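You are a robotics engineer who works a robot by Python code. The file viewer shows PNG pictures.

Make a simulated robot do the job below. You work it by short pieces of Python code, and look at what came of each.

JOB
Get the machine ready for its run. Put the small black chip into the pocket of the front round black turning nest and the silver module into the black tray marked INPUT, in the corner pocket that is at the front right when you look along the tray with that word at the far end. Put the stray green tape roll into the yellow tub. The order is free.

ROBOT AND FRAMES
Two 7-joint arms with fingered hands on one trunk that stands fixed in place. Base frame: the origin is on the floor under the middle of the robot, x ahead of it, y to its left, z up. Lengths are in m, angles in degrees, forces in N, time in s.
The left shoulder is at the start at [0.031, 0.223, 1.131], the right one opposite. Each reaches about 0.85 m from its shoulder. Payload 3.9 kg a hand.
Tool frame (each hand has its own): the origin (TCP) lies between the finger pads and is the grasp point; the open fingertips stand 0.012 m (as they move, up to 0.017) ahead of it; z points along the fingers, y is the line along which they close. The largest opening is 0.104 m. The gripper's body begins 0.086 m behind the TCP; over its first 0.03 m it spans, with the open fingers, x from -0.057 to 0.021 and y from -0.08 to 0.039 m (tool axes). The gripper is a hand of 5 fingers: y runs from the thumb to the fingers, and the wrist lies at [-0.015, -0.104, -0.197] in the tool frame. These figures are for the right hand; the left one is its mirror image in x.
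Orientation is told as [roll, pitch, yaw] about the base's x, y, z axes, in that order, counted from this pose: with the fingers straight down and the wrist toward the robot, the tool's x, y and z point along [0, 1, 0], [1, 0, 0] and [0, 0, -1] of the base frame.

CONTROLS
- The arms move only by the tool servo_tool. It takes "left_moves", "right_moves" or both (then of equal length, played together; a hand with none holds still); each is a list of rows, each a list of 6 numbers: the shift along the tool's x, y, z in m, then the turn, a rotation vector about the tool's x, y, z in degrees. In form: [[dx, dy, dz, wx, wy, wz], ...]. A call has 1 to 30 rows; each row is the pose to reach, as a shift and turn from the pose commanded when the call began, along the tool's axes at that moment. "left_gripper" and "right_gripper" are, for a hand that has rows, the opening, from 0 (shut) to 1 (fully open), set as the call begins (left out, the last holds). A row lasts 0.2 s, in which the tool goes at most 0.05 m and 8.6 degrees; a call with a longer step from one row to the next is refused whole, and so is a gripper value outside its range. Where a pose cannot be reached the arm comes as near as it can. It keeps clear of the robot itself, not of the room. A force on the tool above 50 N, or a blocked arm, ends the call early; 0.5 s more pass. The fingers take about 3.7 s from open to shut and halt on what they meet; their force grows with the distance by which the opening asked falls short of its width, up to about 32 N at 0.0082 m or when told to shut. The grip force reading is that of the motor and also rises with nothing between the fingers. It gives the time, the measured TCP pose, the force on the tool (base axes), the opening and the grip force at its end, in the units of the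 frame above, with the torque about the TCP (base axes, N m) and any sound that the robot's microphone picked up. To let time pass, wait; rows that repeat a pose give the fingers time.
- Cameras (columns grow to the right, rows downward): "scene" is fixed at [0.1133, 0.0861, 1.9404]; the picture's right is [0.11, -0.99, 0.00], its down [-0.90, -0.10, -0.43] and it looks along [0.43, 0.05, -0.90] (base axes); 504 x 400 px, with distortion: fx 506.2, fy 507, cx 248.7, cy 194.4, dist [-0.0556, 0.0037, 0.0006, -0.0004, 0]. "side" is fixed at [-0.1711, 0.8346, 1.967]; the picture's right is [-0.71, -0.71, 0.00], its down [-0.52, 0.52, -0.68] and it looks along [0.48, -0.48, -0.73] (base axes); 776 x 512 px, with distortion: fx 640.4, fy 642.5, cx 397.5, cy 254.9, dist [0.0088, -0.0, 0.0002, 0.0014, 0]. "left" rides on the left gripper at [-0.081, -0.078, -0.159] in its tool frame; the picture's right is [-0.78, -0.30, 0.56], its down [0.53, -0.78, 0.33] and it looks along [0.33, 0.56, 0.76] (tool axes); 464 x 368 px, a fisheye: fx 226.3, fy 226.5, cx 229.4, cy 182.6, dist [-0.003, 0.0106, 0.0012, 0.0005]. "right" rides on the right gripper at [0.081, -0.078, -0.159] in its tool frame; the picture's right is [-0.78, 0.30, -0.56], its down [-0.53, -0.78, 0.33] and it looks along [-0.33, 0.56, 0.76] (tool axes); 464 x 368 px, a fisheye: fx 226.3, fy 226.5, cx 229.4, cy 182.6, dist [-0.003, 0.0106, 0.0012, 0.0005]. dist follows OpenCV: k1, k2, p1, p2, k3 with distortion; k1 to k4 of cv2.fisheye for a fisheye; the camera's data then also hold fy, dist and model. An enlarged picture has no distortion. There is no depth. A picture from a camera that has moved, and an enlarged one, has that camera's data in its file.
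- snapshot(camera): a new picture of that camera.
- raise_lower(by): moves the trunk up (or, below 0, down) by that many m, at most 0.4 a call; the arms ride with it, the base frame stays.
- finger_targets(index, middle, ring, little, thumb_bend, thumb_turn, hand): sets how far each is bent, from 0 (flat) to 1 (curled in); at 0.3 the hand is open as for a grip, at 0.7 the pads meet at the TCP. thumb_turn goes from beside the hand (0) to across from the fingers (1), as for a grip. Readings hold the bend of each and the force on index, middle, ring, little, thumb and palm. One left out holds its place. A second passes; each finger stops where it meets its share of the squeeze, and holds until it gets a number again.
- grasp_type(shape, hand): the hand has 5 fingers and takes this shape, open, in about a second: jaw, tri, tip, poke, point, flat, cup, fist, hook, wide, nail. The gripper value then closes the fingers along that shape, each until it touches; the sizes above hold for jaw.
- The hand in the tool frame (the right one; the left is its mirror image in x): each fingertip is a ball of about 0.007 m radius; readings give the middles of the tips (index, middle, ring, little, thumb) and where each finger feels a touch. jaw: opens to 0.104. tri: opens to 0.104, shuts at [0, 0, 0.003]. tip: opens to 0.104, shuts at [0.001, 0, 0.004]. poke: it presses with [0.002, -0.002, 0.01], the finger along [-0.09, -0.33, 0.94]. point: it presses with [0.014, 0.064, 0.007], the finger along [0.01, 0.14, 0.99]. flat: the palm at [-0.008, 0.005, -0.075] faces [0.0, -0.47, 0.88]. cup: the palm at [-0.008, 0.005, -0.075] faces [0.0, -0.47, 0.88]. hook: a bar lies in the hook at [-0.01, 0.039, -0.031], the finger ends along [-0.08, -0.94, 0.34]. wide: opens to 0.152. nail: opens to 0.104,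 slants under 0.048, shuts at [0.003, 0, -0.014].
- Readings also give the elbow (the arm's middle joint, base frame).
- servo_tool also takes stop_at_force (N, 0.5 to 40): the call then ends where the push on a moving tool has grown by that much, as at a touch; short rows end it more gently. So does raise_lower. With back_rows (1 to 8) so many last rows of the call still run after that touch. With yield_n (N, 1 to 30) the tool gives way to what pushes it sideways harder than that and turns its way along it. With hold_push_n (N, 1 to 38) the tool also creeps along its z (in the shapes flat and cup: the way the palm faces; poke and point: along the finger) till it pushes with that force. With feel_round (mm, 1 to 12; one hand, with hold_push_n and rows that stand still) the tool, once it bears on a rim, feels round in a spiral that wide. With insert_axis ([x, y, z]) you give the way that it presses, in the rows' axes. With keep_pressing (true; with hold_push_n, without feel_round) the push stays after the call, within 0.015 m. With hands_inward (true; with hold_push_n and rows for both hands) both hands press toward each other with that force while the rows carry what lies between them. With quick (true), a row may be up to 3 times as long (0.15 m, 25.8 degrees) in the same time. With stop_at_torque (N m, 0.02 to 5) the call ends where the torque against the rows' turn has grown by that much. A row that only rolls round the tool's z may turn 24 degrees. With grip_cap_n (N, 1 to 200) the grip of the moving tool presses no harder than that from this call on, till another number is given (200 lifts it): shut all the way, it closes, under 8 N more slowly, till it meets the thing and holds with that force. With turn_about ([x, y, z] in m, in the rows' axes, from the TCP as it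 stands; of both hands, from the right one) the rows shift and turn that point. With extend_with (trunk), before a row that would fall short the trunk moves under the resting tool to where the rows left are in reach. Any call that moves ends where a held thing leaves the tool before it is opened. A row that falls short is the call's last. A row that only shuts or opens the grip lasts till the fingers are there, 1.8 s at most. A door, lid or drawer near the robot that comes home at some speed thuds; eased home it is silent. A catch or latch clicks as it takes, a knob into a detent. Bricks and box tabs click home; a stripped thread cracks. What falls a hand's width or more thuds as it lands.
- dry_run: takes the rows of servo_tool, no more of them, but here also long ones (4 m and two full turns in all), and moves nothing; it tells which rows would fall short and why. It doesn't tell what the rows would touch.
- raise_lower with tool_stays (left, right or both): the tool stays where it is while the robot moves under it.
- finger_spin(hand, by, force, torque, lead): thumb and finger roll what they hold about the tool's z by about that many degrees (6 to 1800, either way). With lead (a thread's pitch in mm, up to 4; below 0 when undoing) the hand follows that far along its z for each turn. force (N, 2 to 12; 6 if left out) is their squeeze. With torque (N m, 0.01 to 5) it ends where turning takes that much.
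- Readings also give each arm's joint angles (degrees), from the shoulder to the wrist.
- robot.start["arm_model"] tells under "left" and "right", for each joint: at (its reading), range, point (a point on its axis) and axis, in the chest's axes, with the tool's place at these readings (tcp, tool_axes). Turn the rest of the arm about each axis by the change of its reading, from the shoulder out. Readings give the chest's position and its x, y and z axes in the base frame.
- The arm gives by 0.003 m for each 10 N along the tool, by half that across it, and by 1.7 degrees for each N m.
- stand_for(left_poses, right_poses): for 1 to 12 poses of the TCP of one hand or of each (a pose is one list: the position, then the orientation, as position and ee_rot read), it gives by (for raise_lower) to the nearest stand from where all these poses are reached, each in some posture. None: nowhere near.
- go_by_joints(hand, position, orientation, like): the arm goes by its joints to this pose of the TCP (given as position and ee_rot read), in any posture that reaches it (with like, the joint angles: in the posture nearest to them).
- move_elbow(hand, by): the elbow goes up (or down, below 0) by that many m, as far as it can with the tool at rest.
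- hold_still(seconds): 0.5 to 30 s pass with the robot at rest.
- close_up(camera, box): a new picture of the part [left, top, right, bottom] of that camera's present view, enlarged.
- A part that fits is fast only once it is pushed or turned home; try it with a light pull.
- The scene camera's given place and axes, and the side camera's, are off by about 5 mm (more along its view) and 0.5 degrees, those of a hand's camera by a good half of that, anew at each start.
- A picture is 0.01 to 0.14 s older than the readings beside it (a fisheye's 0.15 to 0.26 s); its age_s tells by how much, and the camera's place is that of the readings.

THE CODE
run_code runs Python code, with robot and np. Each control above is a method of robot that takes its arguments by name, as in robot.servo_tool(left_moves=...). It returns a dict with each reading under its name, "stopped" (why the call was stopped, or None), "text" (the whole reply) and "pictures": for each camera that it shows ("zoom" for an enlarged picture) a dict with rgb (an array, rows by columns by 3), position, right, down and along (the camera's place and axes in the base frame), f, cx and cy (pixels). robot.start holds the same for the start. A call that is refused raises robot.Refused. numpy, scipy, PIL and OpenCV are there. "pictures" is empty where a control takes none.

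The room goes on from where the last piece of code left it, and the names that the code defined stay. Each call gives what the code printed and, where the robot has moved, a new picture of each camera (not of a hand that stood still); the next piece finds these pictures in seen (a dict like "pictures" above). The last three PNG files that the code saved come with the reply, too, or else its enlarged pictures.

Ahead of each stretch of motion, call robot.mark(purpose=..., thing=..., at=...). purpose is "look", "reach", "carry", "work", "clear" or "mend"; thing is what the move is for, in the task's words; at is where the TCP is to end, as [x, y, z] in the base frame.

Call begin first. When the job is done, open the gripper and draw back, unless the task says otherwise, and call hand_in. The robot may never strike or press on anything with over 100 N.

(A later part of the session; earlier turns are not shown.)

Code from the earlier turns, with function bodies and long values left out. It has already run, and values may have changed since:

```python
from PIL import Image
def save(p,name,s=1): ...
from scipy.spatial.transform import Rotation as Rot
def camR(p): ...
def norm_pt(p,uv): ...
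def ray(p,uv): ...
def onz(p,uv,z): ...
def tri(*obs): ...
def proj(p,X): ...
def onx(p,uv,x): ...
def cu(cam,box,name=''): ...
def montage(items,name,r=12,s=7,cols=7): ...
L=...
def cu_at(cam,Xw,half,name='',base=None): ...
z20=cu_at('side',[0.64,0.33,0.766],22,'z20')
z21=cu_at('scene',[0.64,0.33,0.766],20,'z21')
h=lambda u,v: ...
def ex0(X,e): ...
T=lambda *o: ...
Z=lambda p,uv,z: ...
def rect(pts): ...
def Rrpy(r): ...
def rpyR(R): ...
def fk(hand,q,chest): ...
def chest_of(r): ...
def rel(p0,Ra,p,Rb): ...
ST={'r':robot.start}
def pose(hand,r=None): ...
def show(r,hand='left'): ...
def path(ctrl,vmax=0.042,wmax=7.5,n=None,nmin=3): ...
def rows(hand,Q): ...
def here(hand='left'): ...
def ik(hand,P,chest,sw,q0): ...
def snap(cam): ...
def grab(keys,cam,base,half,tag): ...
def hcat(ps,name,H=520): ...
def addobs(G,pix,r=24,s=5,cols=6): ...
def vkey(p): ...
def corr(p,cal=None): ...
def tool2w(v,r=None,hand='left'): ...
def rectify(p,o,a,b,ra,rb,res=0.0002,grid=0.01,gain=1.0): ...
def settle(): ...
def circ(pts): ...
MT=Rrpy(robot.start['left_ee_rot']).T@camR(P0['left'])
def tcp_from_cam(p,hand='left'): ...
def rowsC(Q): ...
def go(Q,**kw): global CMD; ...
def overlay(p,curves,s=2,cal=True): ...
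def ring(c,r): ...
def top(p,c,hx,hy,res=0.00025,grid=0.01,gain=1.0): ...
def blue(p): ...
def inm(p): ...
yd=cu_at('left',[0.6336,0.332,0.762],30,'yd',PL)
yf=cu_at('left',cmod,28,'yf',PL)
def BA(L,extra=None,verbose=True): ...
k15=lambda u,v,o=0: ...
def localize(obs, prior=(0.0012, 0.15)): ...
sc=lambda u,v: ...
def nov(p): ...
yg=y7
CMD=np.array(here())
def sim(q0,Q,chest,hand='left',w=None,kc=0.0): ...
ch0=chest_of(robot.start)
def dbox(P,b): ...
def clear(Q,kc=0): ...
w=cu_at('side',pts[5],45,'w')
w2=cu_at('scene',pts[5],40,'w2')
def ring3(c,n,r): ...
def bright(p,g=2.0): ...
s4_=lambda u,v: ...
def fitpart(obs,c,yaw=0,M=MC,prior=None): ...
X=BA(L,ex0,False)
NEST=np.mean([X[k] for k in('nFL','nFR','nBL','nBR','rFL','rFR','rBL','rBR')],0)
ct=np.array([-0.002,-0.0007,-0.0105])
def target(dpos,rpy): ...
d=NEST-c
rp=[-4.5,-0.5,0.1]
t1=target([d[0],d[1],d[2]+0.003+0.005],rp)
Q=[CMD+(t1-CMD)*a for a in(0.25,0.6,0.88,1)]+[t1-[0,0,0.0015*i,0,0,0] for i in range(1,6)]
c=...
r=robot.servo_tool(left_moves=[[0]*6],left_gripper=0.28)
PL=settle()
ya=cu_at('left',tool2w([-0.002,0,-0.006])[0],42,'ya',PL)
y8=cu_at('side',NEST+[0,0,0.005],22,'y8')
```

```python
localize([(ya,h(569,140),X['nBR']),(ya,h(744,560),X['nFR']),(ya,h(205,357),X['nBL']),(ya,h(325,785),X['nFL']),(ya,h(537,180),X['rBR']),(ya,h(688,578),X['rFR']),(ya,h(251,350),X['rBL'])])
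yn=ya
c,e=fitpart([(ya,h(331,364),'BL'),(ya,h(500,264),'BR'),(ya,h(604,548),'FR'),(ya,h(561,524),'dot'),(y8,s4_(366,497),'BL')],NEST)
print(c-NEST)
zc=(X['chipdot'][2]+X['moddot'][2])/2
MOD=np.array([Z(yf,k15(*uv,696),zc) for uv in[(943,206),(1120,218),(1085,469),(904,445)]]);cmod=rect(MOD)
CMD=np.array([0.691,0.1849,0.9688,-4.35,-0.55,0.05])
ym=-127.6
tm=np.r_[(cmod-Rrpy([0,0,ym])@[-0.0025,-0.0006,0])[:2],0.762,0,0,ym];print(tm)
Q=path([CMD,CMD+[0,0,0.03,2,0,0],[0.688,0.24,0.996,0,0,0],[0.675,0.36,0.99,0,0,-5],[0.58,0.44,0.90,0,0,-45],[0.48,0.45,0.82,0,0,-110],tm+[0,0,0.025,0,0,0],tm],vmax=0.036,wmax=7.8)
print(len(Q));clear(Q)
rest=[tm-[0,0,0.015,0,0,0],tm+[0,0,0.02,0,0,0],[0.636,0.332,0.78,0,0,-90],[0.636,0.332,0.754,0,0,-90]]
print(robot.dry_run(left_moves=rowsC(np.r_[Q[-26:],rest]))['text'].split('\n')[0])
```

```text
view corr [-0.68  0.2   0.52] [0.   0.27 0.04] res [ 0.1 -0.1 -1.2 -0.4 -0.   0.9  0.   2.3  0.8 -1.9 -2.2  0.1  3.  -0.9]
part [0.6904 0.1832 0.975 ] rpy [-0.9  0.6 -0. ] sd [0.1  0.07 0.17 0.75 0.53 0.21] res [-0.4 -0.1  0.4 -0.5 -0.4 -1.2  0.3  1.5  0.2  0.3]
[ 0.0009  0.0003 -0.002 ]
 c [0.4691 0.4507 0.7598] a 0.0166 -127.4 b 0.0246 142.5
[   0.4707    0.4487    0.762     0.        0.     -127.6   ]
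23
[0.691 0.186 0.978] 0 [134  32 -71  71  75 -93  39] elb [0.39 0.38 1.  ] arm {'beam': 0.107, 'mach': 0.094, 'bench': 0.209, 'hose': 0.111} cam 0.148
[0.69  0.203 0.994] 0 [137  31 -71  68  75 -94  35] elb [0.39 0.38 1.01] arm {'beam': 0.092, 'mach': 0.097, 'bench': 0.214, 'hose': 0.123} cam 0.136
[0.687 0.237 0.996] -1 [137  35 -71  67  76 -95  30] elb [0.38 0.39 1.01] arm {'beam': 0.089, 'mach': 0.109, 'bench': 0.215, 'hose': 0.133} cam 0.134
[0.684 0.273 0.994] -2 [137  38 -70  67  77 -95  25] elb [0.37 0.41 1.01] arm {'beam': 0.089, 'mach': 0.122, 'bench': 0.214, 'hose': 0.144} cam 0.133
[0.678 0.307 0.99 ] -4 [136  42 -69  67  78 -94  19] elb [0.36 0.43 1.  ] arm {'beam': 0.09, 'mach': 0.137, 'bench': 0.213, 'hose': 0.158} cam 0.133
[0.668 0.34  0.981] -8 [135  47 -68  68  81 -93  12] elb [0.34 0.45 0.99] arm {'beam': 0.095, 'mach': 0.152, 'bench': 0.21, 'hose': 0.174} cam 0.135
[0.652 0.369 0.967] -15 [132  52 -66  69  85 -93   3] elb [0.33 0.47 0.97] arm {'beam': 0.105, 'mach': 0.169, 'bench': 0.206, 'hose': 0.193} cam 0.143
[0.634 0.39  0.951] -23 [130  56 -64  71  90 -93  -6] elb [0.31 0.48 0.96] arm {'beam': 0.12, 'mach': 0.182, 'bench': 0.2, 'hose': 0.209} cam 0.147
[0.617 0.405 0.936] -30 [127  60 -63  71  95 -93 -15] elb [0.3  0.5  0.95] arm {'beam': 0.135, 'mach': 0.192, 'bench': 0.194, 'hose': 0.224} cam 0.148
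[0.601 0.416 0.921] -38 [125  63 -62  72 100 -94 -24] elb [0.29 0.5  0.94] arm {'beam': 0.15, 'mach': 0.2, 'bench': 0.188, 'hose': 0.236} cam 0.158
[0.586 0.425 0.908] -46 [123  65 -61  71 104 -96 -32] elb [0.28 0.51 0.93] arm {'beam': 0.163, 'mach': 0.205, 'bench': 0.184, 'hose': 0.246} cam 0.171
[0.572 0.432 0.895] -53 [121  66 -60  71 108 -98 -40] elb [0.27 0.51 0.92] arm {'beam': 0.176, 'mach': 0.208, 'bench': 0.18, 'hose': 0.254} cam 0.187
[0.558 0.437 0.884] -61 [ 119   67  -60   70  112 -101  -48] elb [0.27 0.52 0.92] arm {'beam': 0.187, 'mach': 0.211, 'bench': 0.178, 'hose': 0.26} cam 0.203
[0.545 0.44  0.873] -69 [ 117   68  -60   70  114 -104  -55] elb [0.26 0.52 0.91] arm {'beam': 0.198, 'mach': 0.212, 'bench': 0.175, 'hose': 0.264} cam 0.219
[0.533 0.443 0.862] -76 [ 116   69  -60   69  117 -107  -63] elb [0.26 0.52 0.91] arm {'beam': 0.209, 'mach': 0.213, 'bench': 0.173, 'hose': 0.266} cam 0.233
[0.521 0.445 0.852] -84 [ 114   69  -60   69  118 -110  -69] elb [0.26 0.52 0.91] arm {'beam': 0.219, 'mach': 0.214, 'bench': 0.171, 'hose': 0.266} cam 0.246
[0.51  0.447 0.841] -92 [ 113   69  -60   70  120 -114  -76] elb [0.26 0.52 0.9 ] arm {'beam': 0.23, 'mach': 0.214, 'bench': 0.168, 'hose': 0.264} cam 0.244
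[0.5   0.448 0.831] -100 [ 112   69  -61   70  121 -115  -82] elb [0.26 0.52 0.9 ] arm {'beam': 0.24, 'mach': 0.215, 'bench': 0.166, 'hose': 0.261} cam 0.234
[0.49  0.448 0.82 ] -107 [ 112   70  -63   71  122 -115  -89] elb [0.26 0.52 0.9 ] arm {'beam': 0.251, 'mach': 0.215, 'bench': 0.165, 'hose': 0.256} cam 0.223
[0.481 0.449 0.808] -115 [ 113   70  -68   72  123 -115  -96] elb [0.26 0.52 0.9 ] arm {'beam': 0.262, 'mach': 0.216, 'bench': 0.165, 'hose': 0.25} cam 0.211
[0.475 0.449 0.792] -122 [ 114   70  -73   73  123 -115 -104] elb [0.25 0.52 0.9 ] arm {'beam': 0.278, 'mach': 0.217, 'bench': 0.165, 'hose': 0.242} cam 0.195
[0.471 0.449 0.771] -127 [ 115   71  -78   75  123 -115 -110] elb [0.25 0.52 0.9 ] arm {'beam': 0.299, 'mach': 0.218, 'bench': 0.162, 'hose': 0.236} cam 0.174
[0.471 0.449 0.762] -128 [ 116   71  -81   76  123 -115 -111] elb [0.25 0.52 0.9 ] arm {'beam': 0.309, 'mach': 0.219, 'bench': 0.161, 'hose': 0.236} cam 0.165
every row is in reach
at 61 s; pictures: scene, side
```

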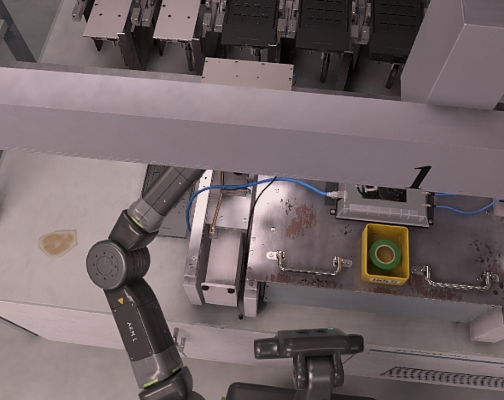

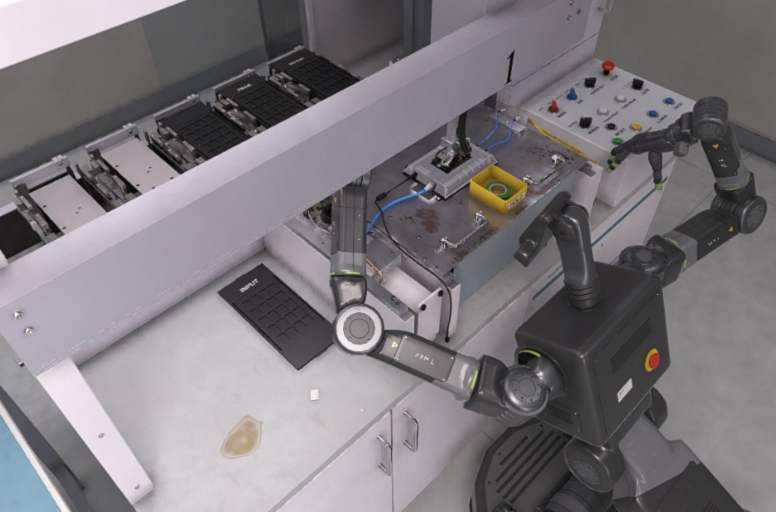

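```python
def camfore(P,pts):
    cam=P[:3]+Rrpy(P[3:])@[-0.081,-0.078,-0.159]-0.012*(Rrpy(P[3:])@MT[:,2]);a=np.linspace(0,1,40)[:,None]
    return np.linalg.norm(pts[3]+(pts[5]-pts[3])*a-cam,axis=1).min()
ch=chest_of(ST['r'])
tp_=np.array([0.636,0.332,0.756,0,0,-90])
tm2=np.r_[(cmod-Rrpy([0,0,52.4])@[-0.0025,-0.0006,0])[:2],0.762,0,0,52.4]
for nm,P,q0 in[('mod-128',tm,[116,71,-81,76,123,-110,-111]),('mod52',tm2,[116,71,-70,100,80,-60,60]),('pocket',tp_,[116,50,-70,60,110,-100,-80])]:
    q=q0
    for sw in(-30,-15,0,15,30,45,60,80):
        q,e,pts=ik('left',P,ch,sw,q);print(nm,sw,np.round(q),round(e,1),np.round(pts[3],2),'cam-forearm',round(camfore(P,pts),3))
Q2=path([CMD,CMD+[0,0,0.03,2,0,0],[0.688,0.24,0.996,0,0,0],[0.675,0.38,0.99,0,0,0],[0.55,0.47,0.92,0,0,25],[0.47,0.46,0.83,0,0,50],tm2+[0,0,0.025,0,0,0],tm2],vmax=0.036,wmax=7.8)
Q3=path([tm2,tm2+[0,0,0.03,0,0,0],[0.52,0.45,0.81,0,0,0],[0.60,0.39,0.80,0,0,-75],tp_+[0,0.005,0.03,0,0,0],tp_+[0,0,0.012,0,0,0]])
print(len(Q2),len(Q3))
for QQ in(Q,np.r_[Q2,Q3]):
    for P,(q,pts) in list(zip(QQ,sim(ST['r']['left_joint angles'],QQ,ch)))[8::2]: print(np.round(P,2),np.round(q).astype(int),np.round(pts[3],2),round(camfore(P,pts),3))
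    print()
print(robot.dry_run(left_moves=rowsC(np.r_[Q2[1::2],Q2[-1:],Q3[1::2],Q3[-1:]]))['text'].split('\n')[0])
```

```text
mod-128 -30 [ 126.   72.  -94.   76.  126. -115. -113.] 1.6 [0.24 0.53 0.92] cam-forearm 0.048
mod-128 -15 [ 127.   72.  -96.   76.  126. -115. -113.] 0.8 [0.24 0.53 0.92] cam-forearm 0.048
mod-128 0 [ 131.   71. -102.   76.  128. -114. -115.] 0.0 [0.24 0.52 0.93] cam-forearm 0.049
mod-128 15 [ 153.   67. -135.   76.  137. -107. -121.] 0.0 [0.24 0.52 0.97] cam-forearm 0.058
mod-128 30 [ 160.   63. -147.   76.  142. -104. -125.] 0.2 [0.25 0.51 1.  ] cam-forearm 0.064
mod-128 45 [ 159.   63. -147.   75.  142. -104. -125.] 0.7 [0.25 0.51 1.  ] cam-forearm 0.064
mod-128 60 [ 159.   63. -147.   75.  142. -104. -126.] 1.2 [0.25 0.51 1.  ] cam-forearm 0.064
mod-128 80 [ 159.   63. -147.   75.  142. -104. -126.] 1.9 [0.25 0.51 1.  ] cam-forearm 0.064
mod52 -30 [  44.   72.    4.  127.   49. -115.   73.] 0.1 [0.18 0.53 0.81] cam-forearm 0.106
mod52 -15 [  43.   83.   -2.  127.   57. -105.   80.] 0.0 [0.16 0.55 0.86] cam-forearm 0.106
mod52 0 [ 170.   89. -133.  127.   61.  -98.   85.] 0.2 [0.15 0.55 0.9 ] cam-forearm 0.106
mod52 15 [ 170.   89. -133.  127.   61.  -98.   85.] 0.8 [0.15 0.55 0.91] cam-forearm 0.105
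mod52 30 [ 170.   89. -133.  127.   61.  -99.   85.] 1.4 [0.15 0.55 0.91] cam-forearm 0.104
mod52 45 [ 170.   88. -133.  127.   61.  -99.   85.] 2.0 [0.15 0.55 0.91] cam-forearm 0.103
mod52 60 [ 170.   88. -134.  127.   61.  -99.   85.] 2.6 [0.15 0.55 0.91] cam-forearm 0.102
mod52 80 [ 170.   88. -134.  127.   61.  -99.   86.] 3.4 [0.15 0.55 0.91] cam-forearm 0.101
pocket -30 [ 102.   46.  -52.   58.  104. -103.  -74.] 0.0 [0.36 0.44 0.86] cam-forearm 0.023
pocket -15 [111.  49. -72.  58. 117. -96. -77.] 0.0 [0.35 0.45 0.89] cam-forearm 0.027
pocket 0 [122.  50. -93.  58. 130. -89. -81.] 0.0 [0.35 0.46 0.93] cam-forearm 0.033
pocket 15 [ 132.   48. -114.   58.  143.  -84.  -86.] 0.0 [0.35 0.45 0.96] cam-forearm 0.04
pocket 30 [ 140.   44. -134.   58.  157.  -80.  -93.] 0.0 [0.35 0.44 0.99] cam-forearm 0.046
pocket 45 [ 144.   42. -143.   58.  164.  -79.  -96.] 0.2 [0.35 0.43 1.01] cam-forearm 0.05
pocket 60 [ 144.   41. -143.   58.  164.  -79.  -96.] 0.7 [0.35 0.43 1.01] cam-forearm 0.05
pocket 80 [ 144.   41. -143.   58.  164.  -79.  -96.] 1.3 [0.35 0.43 1.01] cam-forearm 0.05
18 22
[  0.62   0.4    0.94   0.     0.   -30.22] [127  60 -63  71  95 -93 -15] [0.3  0.5  0.95] 0.1
[  0.59   0.43   0.91   0.     0.   -45.62] [123  65 -61  71 104 -96 -32] [0.28 0.51 0.93] 0.085
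[  0.56   0.44   0.88   0.     0.   -61.01] [ 119   67  -60   70  112 -101  -48] [0.27 0.52 0.92] 0.063
[  0.53   0.44   0.86   0.     0.   -76.41] [ 116   69  -60   69  117 -107  -63] [0.26 0.52 0.91] 0.039
[  0.51   0.45   0.84   0.     0.   -91.81] [ 113   69  -60   70  120 -114  -76] [0.26 0.52 0.9 ] 0.02
[   0.49    0.45    0.82    0.      0.   -107.21] [ 112   70  -63   71  122 -115  -89] [0.26 0.52 0.9 ] 0.022
[   0.47    0.45    0.79    0.      0.   -122.34] [ 114   70  -73   73  123 -115 -104] [0.25 0.52 0.9 ] 0.038
[   0.47    0.45    0.76    0.      0.   -127.6 ] [ 116   71  -81   76  123 -115 -111] [0.25 0.52 0.9 ] 0.046

[ 0.62  0.42  0.96  0.    0.   11.49] [134  60 -70  81  75 -97  29] [0.29 0.49 0.97] 0.106
[ 0.57  0.45  0.93  0.    0.   22.36] [132  70 -71  95  73 -99  40] [0.24 0.52 0.94] 0.106
[ 0.52  0.46  0.88  0.    0.   35.38] [ 130   80  -73  108   70 -102   55] [0.2  0.54 0.92] 0.106
[ 0.48  0.46  0.83  0.    0.   47.83] [ 125   86  -76  121   66 -104   73] [0.16 0.55 0.91] 0.106
[ 0.47  0.45  0.77  0.    0.   52.34] [ 120   89  -81  127   62 -100   83] [0.15 0.55 0.9 ] 0.106
[ 0.47  0.45  0.77  0.    0.   51.27] [ 120   89  -81  127   62 -100   82] [0.15 0.55 0.9 ] 0.106
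[ 0.48  0.45  0.79  0.    0.   39.12] [122  90 -79 124  66 -94  68] [0.14 0.55 0.9 ] 0.106
[ 0.5   0.45  0.8   0.    0.   24.59] [123  91 -78 120  71 -85  52] [0.14 0.55 0.9 ] 0.106
[ 0.51  0.44  0.8   0.    0.   10.06] [123  91 -79 115  78 -78  35] [0.14 0.55 0.9 ] 0.106
[ 0.53  0.44  0.8   0.    0.   -4.47] [122  89 -79 109  86 -73  17] [0.15 0.55 0.9 ] 0.106
[  0.54   0.43   0.8    0.     0.   -19.  ] [122  86 -79 102  96 -71  -1] [0.17 0.55 0.91] 0.106
[  0.56   0.42   0.8    0.     0.   -33.53] [121  81 -79  95 105 -73 -19] [0.19 0.54 0.91] 0.102
[  0.57   0.41   0.8    0.     0.   -48.05] [120  75 -79  86 112 -77 -36] [0.23 0.53 0.91] 0.09
[  0.59   0.39   0.8    0.     0.   -62.58] [119  68 -78  77 117 -83 -51] [0.27 0.52 0.91] 0.071
[  0.61   0.37   0.79   0.     0.   -77.11] [118  59 -78  66 120 -91 -65] [0.31 0.49 0.91] 0.047
[  0.63   0.34   0.78   0.     0.   -89.21] [117  50 -78  57 121 -95 -76] [0.35 0.46 0.91] 0.028

every row is in reach
at 61 s; pictures: scene, side
```

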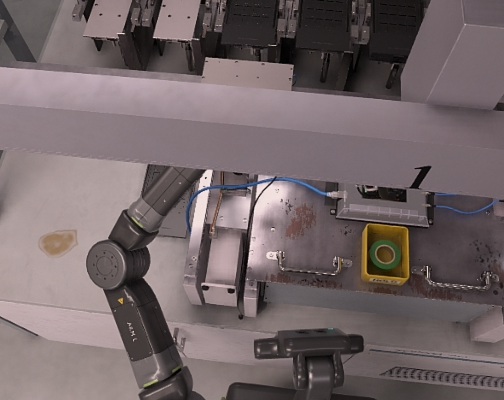

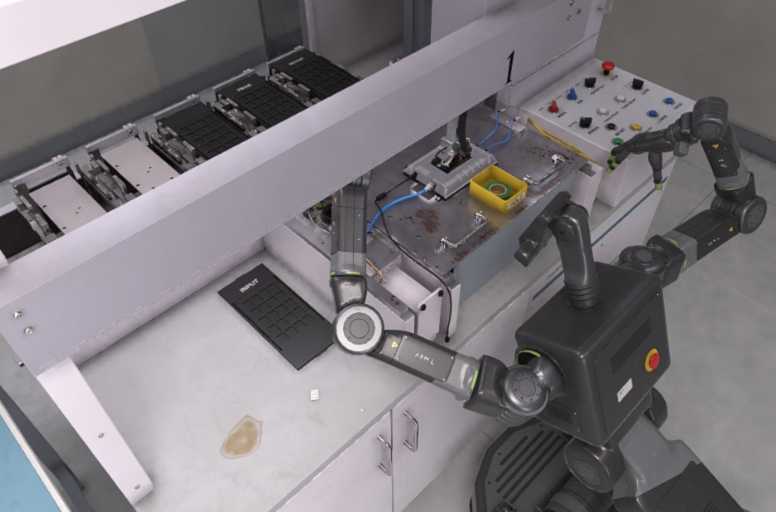

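```python
# a pose with the arm almost straight and the camera turned right onto the forearm
sh=fk('left',ST['r']['left_joint angles'],ch)[2][1];print(sh)
for P in([0.675,0.332,0.85,0,0,-82],[0.66,0.332,0.87,0,0,-82],[0.63,0.332,0.90,0,0,-82]):
    P=np.array(P);q=[116,50,-70,60,110,-100,-80];o=[]
    for sw in(-30,0,30,60):
        q,e,pts=ik('left',P,ch,sw,q);o.append((round(e,1),round(camfore(P,pts),3)))
    print(o,np.round(q))
    print(robot.dry_run(left_moves=rowsC(np.array([[0.688,0.24,0.996,0,0,0],[0.66,0.36,0.95,0,0,-20],P])))['text'].split('\n')[0])
# geometry from the pictures w (side) and w2 (scene)
qw=[66.5,111.2,-42.1,107.8,103.4,-50.9,3.5];pw,Rw,ptsw,axw=fk('left',qw,ch)
Pw=np.array([0.4692,0.5211,0.7786,0.13,-0.02,-0.51]);Rw=Rrpy(Pw[3:]);Rc=Rw@MT;lens=Pw[:3]+Rw@[-0.081,-0.078,-0.159]
def boxc(c,R,hs):
    out=[]
    for s in(-1,1): out.append(np.array([c+R@(np.array(hs)*[a,b,s]) for a,b in[(-1,-1),(1,-1),(1,1),(-1,1)]]))
    return out
Rf=np.c_[axw[5],np.cross(axw[4],axw[5]),axw[4]]
cv_=boxc(lens-0.014*Rc[:,2],Rc,[0.014,0.014,0.011])+boxc(ptsw[5]+0.08*axw[4],Rf,[0.03,0.027,0.04])
hcat([overlay(w,cv_,1),overlay(w2,cv_,1)],'a.png',None)
print(np.linalg.norm(np.cross(ptsw[3]-ptsw[5],axw[4])))
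```

```text
[0.1247 0.2208 0.895 ]
[(np.float64(0.0), np.float64(0.023)), (np.float64(0.0), np.float64(0.024)), (np.float64(0.0), np.float64(0.026)), (np.float64(0.8), np.float64(0.026))] [ 143.   34. -137.   37.  164.  -91.  -86.]
every row is in reach
[(np.float64(0.0), np.float64(0.029)), (np.float64(0.0), np.float64(0.028)), (np.float64(0.0), np.float64(0.028)), (np.float64(0.8), np.float64(0.028))] [ 148.   36. -138.   42.  164.  -91.  -85.]
every row is in reach
[(np.float64(0.0), np.float64(0.04)), (np.float64(0.0), np.float64(0.035)), (np.float64(0.0), np.float64(0.032)), (np.float64(0.9), np.float64(0.031))] [ 156.   39. -141.   51.  164.  -90.  -82.]
every row is in reach
0.020025573414929092
at 61 s; pictures: scene, side, a.png
```

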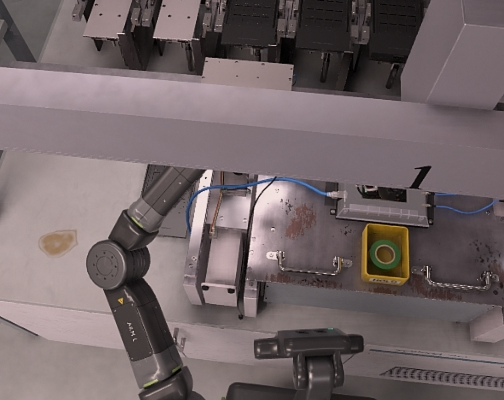

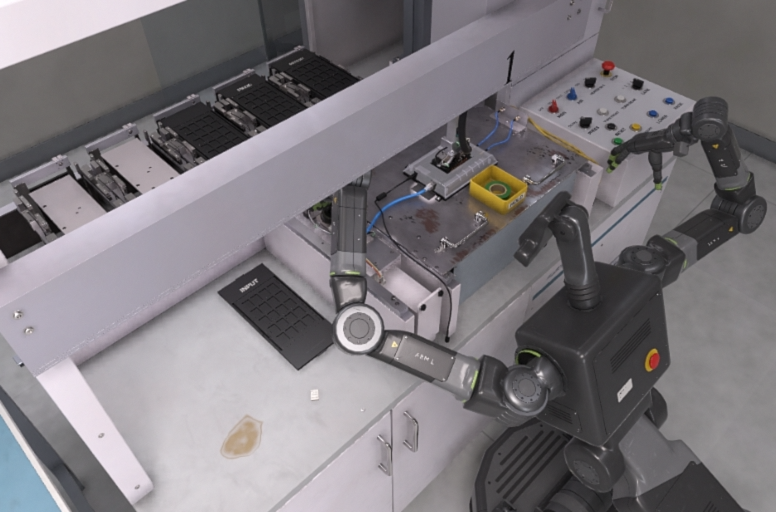

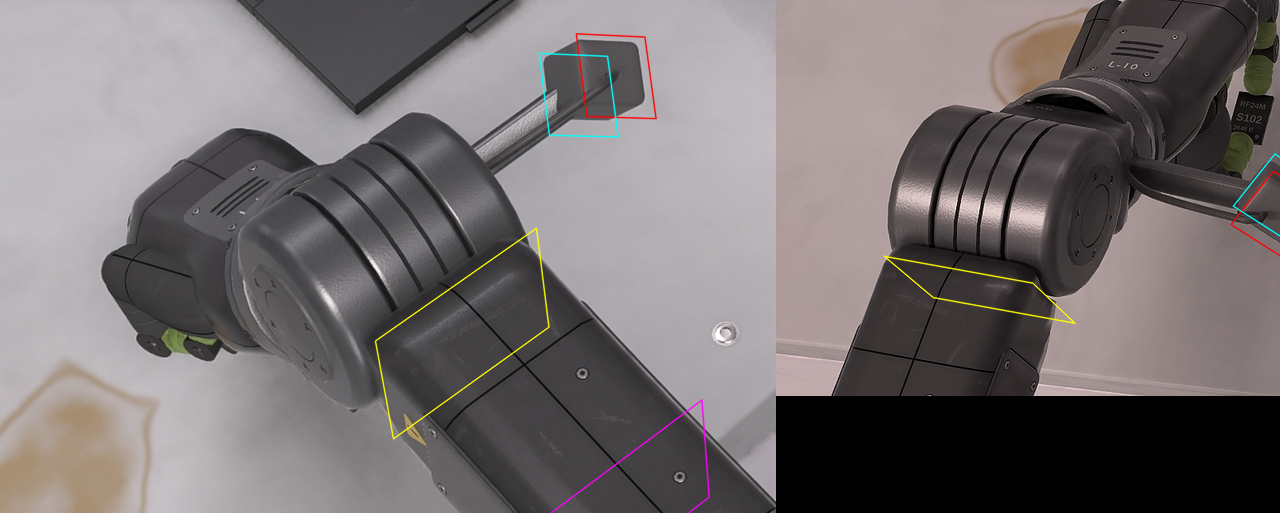

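```python
gg=np.array([[a,b,c] for a in np.linspace(-1,1,5) for b in np.linspace(-1,1,5) for c in np.linspace(-1,1,3)])*[0.010,0.010,0.008]
def camclear(q,chest=None):
    p,R,pts,ax=fk('left',q,chest or ch);Rc=R@MT;c=p+R@[-0.081,-0.078,-0.159]-0.014*Rc[:,2]
    base=pts[6]-0.008*ax[6]*0
    P=np.r_[c+gg@Rc.T];S_=base+(c-base)*np.linspace(0.4,1,8)[:,None]
    Rf=np.c_[ax[5],np.cross(ax[4],ax[5]),ax[4]]
    def sd(P):
        l=np.abs((P-(pts[5]+0.13*ax[4]))@Rf)-[0.020,0.017,0.09]
        return (np.linalg.norm(np.maximum(l,0),axis=1)+np.minimum(l.max(1),0)-0.010).min()
    return round(float(min(sd(P)-0.003,sd(S_)-0.006)),4)
def tilt(P,t):
    P=np.array(P,float);R=Rrpy(P[3:])@Rot.from_euler('y',t,degrees=True).as_matrix();return np.r_[P[:3],rpyR(R)]
print(tilt(tp_,10),tilt(tp_,10)[:3]+Rrpy(tilt(tp_,10)[3:])@[0.015,-0.104,-0.197])
def chest_at(dz):
    a=dz/0.2;return (ch[0]+a*(ch0[0]-ch[0]),Rot.from_euler('y',23.8-a*19.5,degrees=True).as_matrix())
for dz in(-0.045,0,0.05):
  for t in(0,5,10):
    q=[116,50,-70,60,110,-100,-80];o=[]
    for sw in(-45,-30,0,15,30,45):
        q,e,pts=ik('left',tilt(tp_,t),chest_at(dz),sw,q);o.append((sw,camclear(q)))
    print(dz,t,o,np.round(q))
q=np.array([-20,130,40,58,-10,80,70.])
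for sw in(30,45,60,75,90,105,120):
    q,e,pts=ik('left',tp_,ch,sw,q);print('flip',sw,np.round(q),round(e,1),camclear(q),np.round(pts[3],2))
q=np.array([150,40,-140,58,-10,80,70.])
for sw in(30,45,60,75):
    q,e,pts=ik('left',tp_,ch,sw,q);print('flip2',sw,np.round(q),round(e,1),camclear(q),np.round(pts[3],2))
print('tape grasp had',camclear([14.2,53.1,21.6,61.9,76.9,-83.7,-70.1]))
```

```text
[  0.636   0.332   0.756  10.      0.    -90.   ] [0.6166 0.436  0.9526]
-0.045 0 [(-45, -0.0138), (-30, -0.0105), (0, -0.0121), (15, -0.0039), (30, 0.0019), (45, 0.0034)] [ 157.   43. -145.   62.  164.  -82.  -93.]
-0.045 5 [(-45, -0.0112), (-30, -0.0106), (0, -0.0039), (15, 0.005), (30, 0.011), (45, 0.012)] [ 160.   45. -147.   68.  163.  -76.  -95.]
-0.045 10 [(-45, -0.0102), (-30, -0.0111), (0, 0.0041), (15, 0.0133), (30, 0.0193), (45, 0.0196)] [ 163.   49. -147.   73.  161.  -71.  -96.]
0 0 [(-45, -0.0185), (-30, -0.0195), (0, -0.008), (15, 0.0), (30, 0.0057), (45, 0.0075)] [ 144.   42. -143.   58.  164.  -79.  -96.]
0 5 [(-45, -0.0188), (-30, -0.0191), (0, 0.0005), (15, 0.0092), (30, 0.015), (45, 0.0166)] [ 147.   44. -145.   64.  164.  -73.  -99.]
0 10 [(-45, -0.019), (-30, -0.0148), (0, 0.0086), (15, 0.0177), (30, 0.0233), (45, 0.0244)] [ 151.   46. -147.   70.  164.  -66. -101.]
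0.05 0 [(-45, -0.027), (-30, -0.0237), (0, -0.005), (15, 0.0021), (30, 0.007), (45, 0.0088)] [ 127.   39. -138.   49.  164.  -78. -100.]
0.05 5 [(-45, -0.0275), (-30, -0.0169), (0, 0.0041), (15, 0.0119), (30, 0.017), (45, 0.0187)] [ 131.   42. -140.   57.  164.  -71. -103.]
0.05 10 [(-45, -0.0229), (-30, -0.0102), (0, 0.0125), (15, 0.0206), (30, 0.0255), (45, 0.0273)] [ 134.   44. -142.   63.  164.  -64. -105.]
flip 30 [-40. 136.  46.  58. -23.  80.  87.] 0.0 0.0057 [0.35 0.44 0.99]
flip 45 [-34. 141.  29.  58.  -9.  78.  80.] 0.0 0.0084 [0.36 0.42 1.02]
flip 60 [-31. 147.  16.  58.   4.  78.  73.] 0.1 0.0105 [0.36 0.39 1.04]
flip 75 [-31. 147.  15.  58.   5.  78.  73.] 0.5 0.0108 [0.36 0.39 1.04]
flip 90 [-31. 147.  15.  58.   5.  78.  73.] 1.0 0.011 [0.36 0.39 1.04]
flip 105 [-31. 147.  15.  58.   5.  78.  73.] 1.5 0.0113 [0.36 0.39 1.04]
flip 120 [-31. 147.  15.  58.   5.  78.  72.] 2.0 0.0115 [0.36 0.39 1.04]
flip2 30 [ 140.   44. -134.   58.  -23.   80.   87.] 0.0 0.0058 [0.35 0.44 0.99]
flip2 45 [ 145.   40. -147.   58.  -12.   79.   82.] 0.1 0.0081 [0.35 0.42 1.01]
flip2 60 [ 145.   40. -147.   57.  -12.   79.   82.] 0.4 0.0078 [0.35 0.42 1.01]
flip2 75 [ 145.   40. -147.   57.  -12.   79.   82.] 0.7 0.0076 [0.36 0.42 1.01]
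tape grasp had 0.0021
at 61 s; pictures: none, as the robot has not moved
```

```python
tm2=np.r_[(cmod-Rrpy([0,0,52.5])@[-0.0025,-0.0009,0])[:2],0.760,0,0,52.5]
Q2=path([CMD,CMD+[0,0,0.03,2,0,0],[0.688,0.24,0.996,0,0,0],[0.675,0.38,0.99,0,0,0],[0.55,0.47,0.92,0,0,25],[0.47,0.46,0.83,0,0,50],tm2+[0,0,0.025,0,0,0],tm2],vmax=0.032,wmax=7.8)
robot.mark(purpose='reach',thing='silver module',at=[float(tm2[0]),float(tm2[1]),0.749])
r=go(Q2)
PL=settle()
ya=cu_at('left',tool2w([-0.002,0,-0.003])[0],42,'ya',PL)
y8=cu_at('side',cmod+[0,0,0.008],22,'y8');y9=cu_at('scene',cmod+[0,0,0.008],22,'y9')
yns=cu_at('side',NEST,22,'yns')
hcat([ya],'b.png',928);hcat([y8,y9],'a.png',None);hcat([bright(yns,1.5)],'c.png',None)
```

```text
stopped: None t 65.9
  position [0.4674, 0.4529, 0.7586]
  ee_rot [-0.1, -0.1, 52.7]
  force [-0.4, -0.5, -0.5]
  width 0.0288
  grasp_force 0.0
  finger forces [0.0, 0.0, 0.1, 0.0, 0.0, 0.0]
  fingertips [[-0.0021, 0.0221, -0.0129], [0.0091, -0.0041, -0.0473], [0.0248, -0.007, -0.0562], [0.0364, -0.0088, -0.0622], [-0.0022, -0.0228, -0.0157]]
  joint angles [113.3, 89.0, -76.6, 127.4, 60.3, -99.2, 85.3]
  elbow [0.15, 0.5488, 0.9007]
  chest [0.0859, 0.0005, 0.9108] [0.9158, 0.0, -0.4016] [-0.048, 0.343]
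  + left joints allow a turn about the tool's z of [240.0, -20.0]
settled [0.4678 0.4526 0.7584] [-0.1  -0.1  52.54]
at 66 s; pictures: scene, left, side, b.png, a.png, c.png
```

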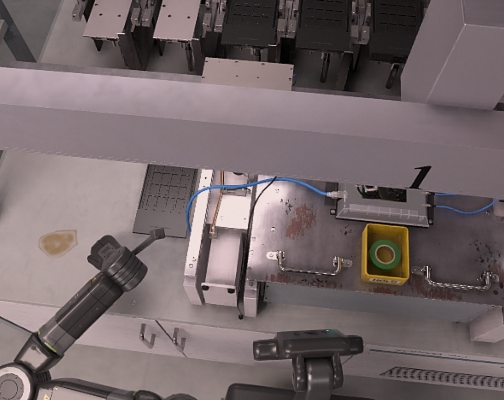

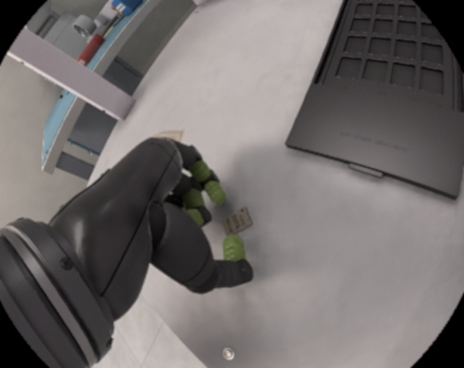

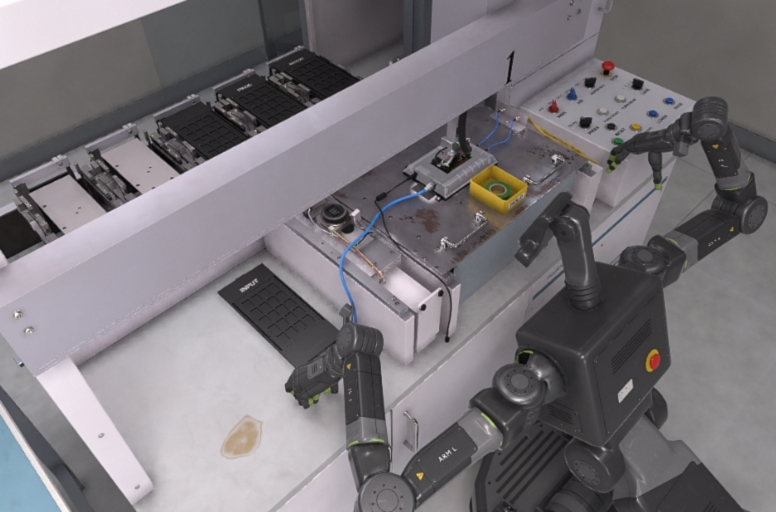

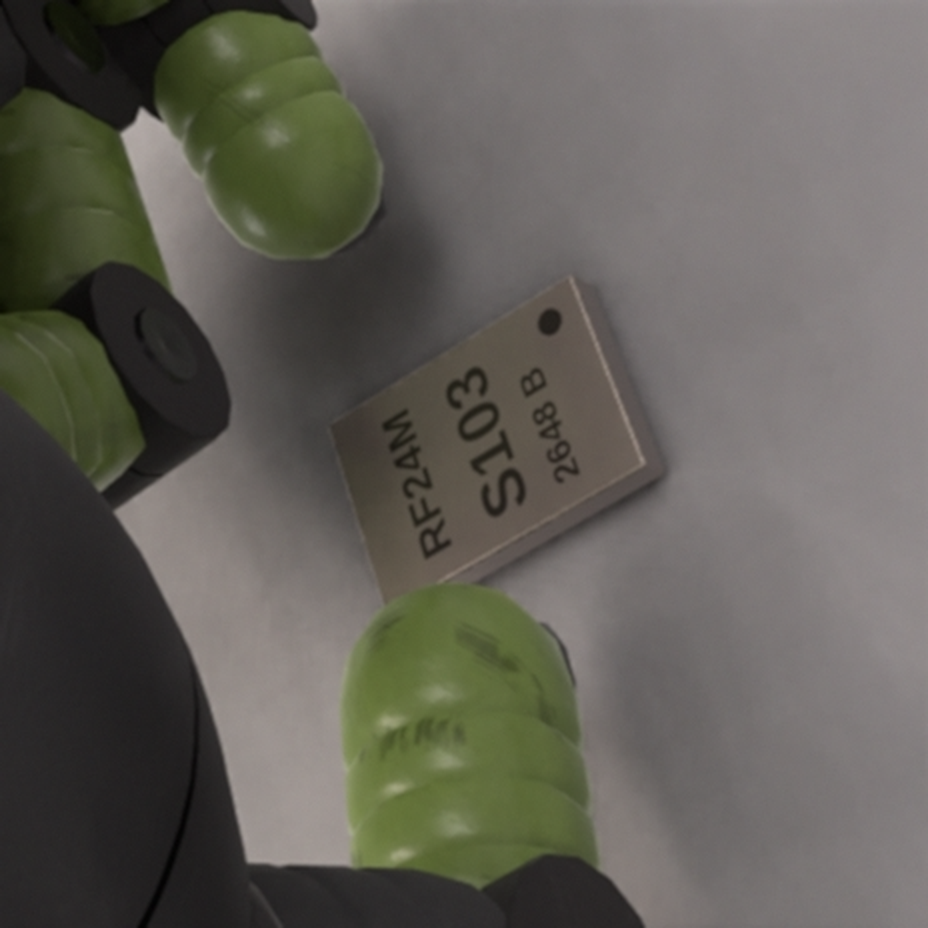

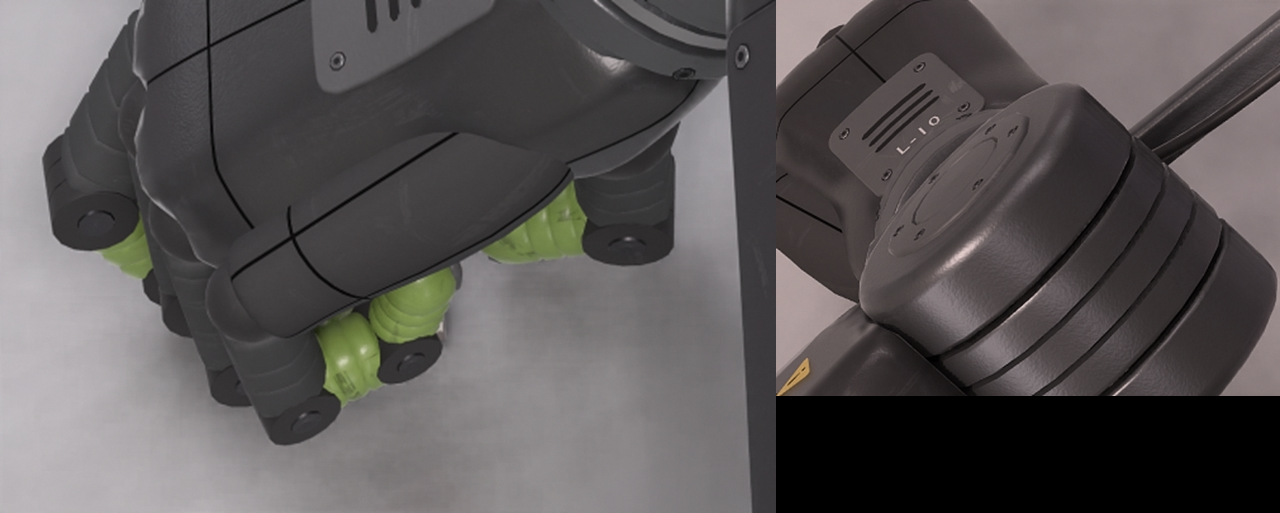

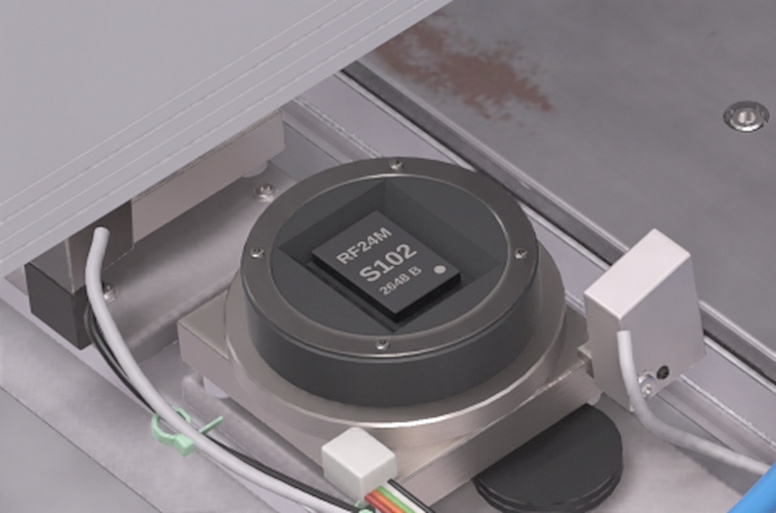

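```python
def ontool(p,uv,z):
    o,d=ray(nov(p),uv);W=o+d*(z-o[2])/d[2];t,e,_=tcp_from_cam(p);return Rrpy(e).T@(W-t)
a,b,c_=[ontool(ya,h(*uv),zc) for uv in[(328,426),(572,275),(646,463)]]
print('module in tool',(a+c_)/2,np.degrees(np.arctan2((a-b)[1],(a-b)[0])),np.linalg.norm(a-b),np.linalg.norm(b-c_))
a,b,c_=[ontool(yg,k15(*uv),zc) for uv in[(270,264),(378,197),(445,385)]]
print('chip in tool when gripped',(a+c_)/2,np.degrees(np.arctan2((a-b)[1],(a-b)[0])))
print(proj(nov(ya),onz(nov(ya),h(646,463),zc)-[0,0,0.003])*2+1)
PK=np.array([0.6333,0.3325,X['trayFL'][2]])
yp=cu_at('left',PK,25,'yp',PL)
G7=grab(['moddot','trayFL','trayFR'],'left',PL,35,'G')
montage(G7,'c.png',r=24,s=5,cols=6);hcat([bright(yp,1.5)],'b.png',928)
hcat([top(q,PK,0.022,0.018,0.00008,0.005,1.8) for q in(z20,z21,yd)],'a.png',None)
```

```text
module in tool [-0.0029 -0.0006 -0.0014] 0.023384238480624358 0.025018068297794085 0.016725973947101437
chip in tool when gripped [-0.0021 -0.001  -0.0111] 1.04306783048501
[[665.1788 470.6028]]
at 66 s; pictures: c.png, b.png, a.png
```

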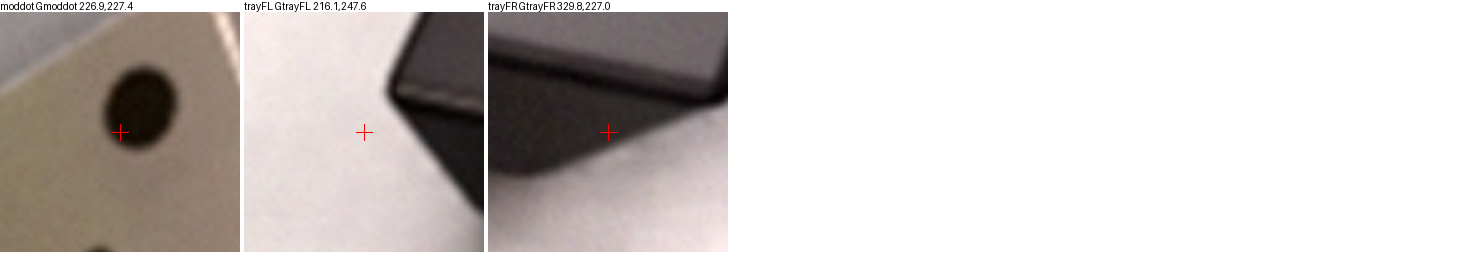

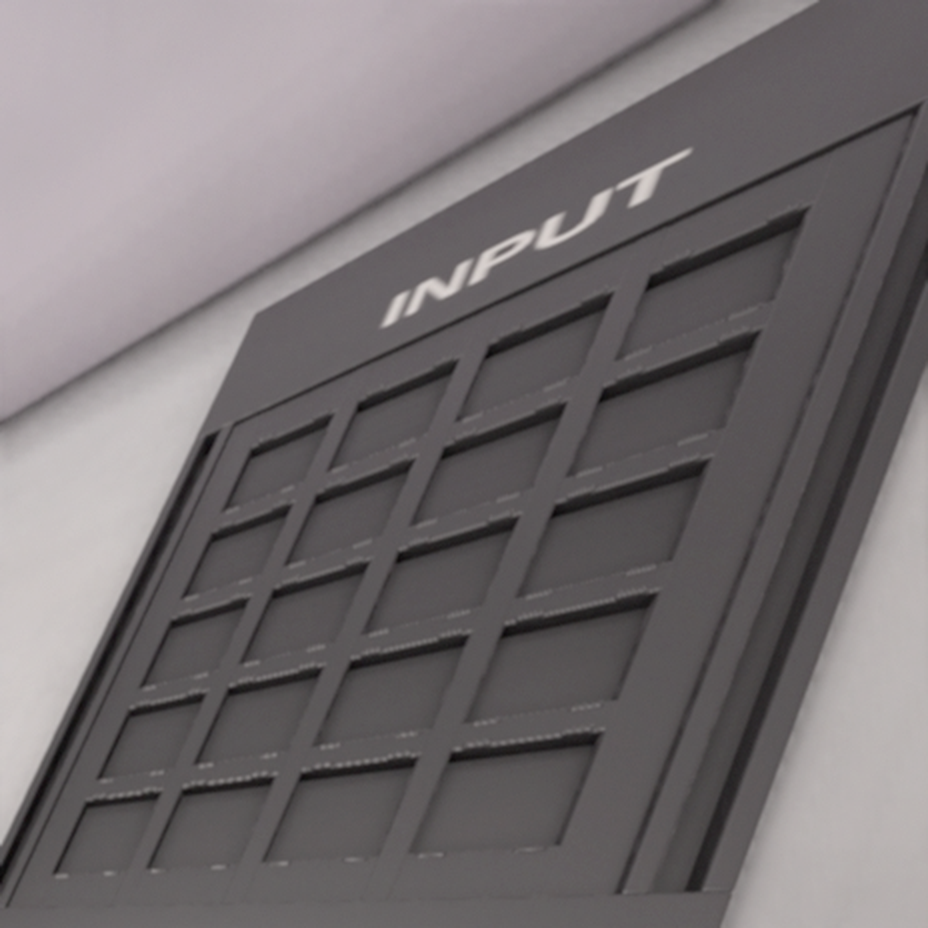

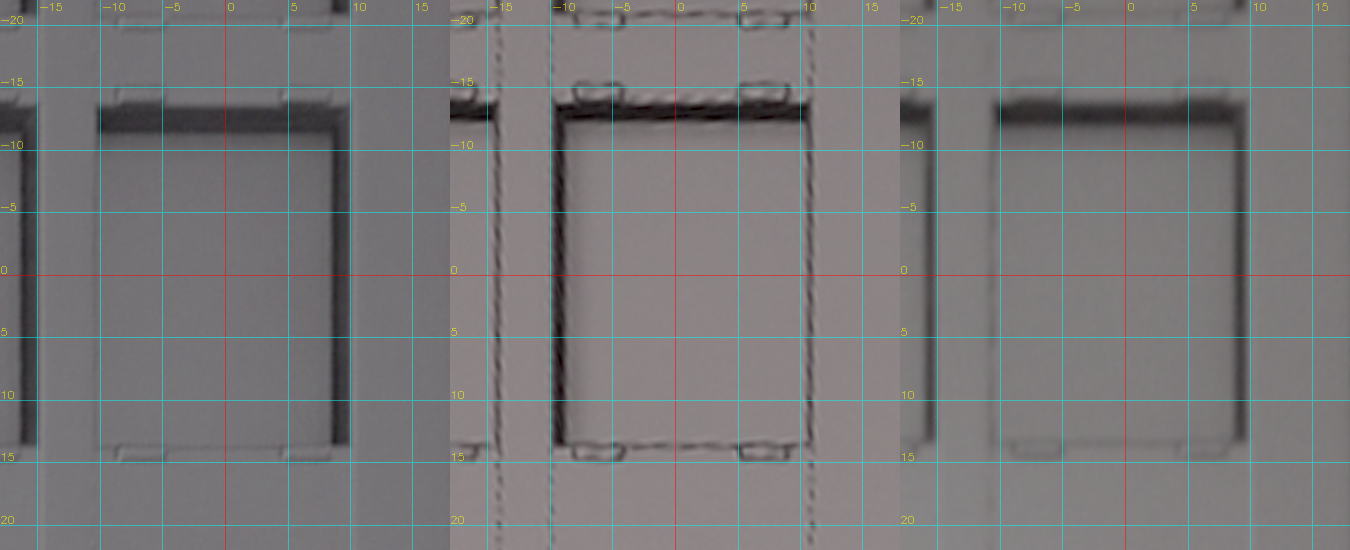

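```python
r=go([CMD-[0,0,0.004,0,0,0]]+[CMD-[0,0,0.007,0,0,0]]*6,hold_push_n=3)
if r['left_force'][2]>1.8 or sum(r['left_finger forces'])>1.5:
    r=robot.servo_tool(left_moves=[[0]*6]*2,left_gripper=0,grip_cap_n=5,hold_push_n=3);show(r)
PL=settle()
ya=cu_at('left',tool2w([-0.002,0,-0.008])[0],42,'ya',PL)
hcat([ya],'b.png',928)
```

```text
stopped: None t 67.7
  position [0.4692, 0.4523, 0.7477]
  ee_rot [-0.2, -0.2, 52.7]
  force [0.3, 0.1, 3.4]
  width 0.0297
  grasp_force 0.1
  finger forces [1.6, 0.1, 0.0, 0.0, 0.9, 0.0]
  fingertips [[-0.002, 0.0222, -0.0137], [0.0091, -0.0041, -0.0473], [0.0248, -0.007, -0.0562], [0.0364, -0.0088, -0.0622], [-0.0016, -0.0219, -0.0154]]
  joint angles [111.8, 89.4, -77.4, 127.8, 59.1, -97.6, 86.3]
  elbow [0.1476, 0.5512, 0.8989]
  chest [0.0857, 0.0003, 0.9108] [0.9159, 0.0001, -0.4014] [-0.048, 0.343]
  + left_mean force [0.38, 0.53, 2.23]
  + left_touch [[-0.0055, 0.0189, -0.0076], None, None, None, [-0.0011, -0.0228, -0.0061]]
  + right_mean force [0.17, 0.03, 0.09]
  + left joints allow a turn about the tool's z of [240.0, -20.0]
stopped: None t 69.7
  position [0.4688, 0.4522, 0.7479]
  ee_rot [-0.2, -0.2, 52.7]
  force [-0.9, 0.2, 3.2]
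  width 0.0127
  grasp_force 5.0
  finger forces [6.0, 0.0, 0.0, 0.0, 5.9, 0.1]
  fingertips [[-0.0043, 0.0134, -0.0142], [0.009, -0.0039, -0.054], [0.0246, -0.006, -0.0619], [0.0364, -0.0067, -0.067], [-0.0035, -0.0146, -0.0158]]
  joint angles [111.8, 89.4, -77.4, 127.9, 59.1, -97.6, 86.3]
  elbow [0.1476, 0.5512, 0.8989]
  chest [0.0856, 0.0002, 0.9109] [0.916, 0.0001, -0.4012] [-0.048, 0.343]
  + left_mean force [-0.3, 0.41, 3.32]
  + left_touch [[-0.0021, 0.0089, -0.0096], None, None, None, [-0.0012, -0.0104, -0.0089]]
  + right_mean force [0.07, 0.09, 0.0]
  + left joints allow a turn about the tool's z of [240.0, -20.0]
settled [0.4664 0.4516 0.7472] [-0.1  -0.13 52.64]
at 70 s; pictures: scene, left, side, b.png
```

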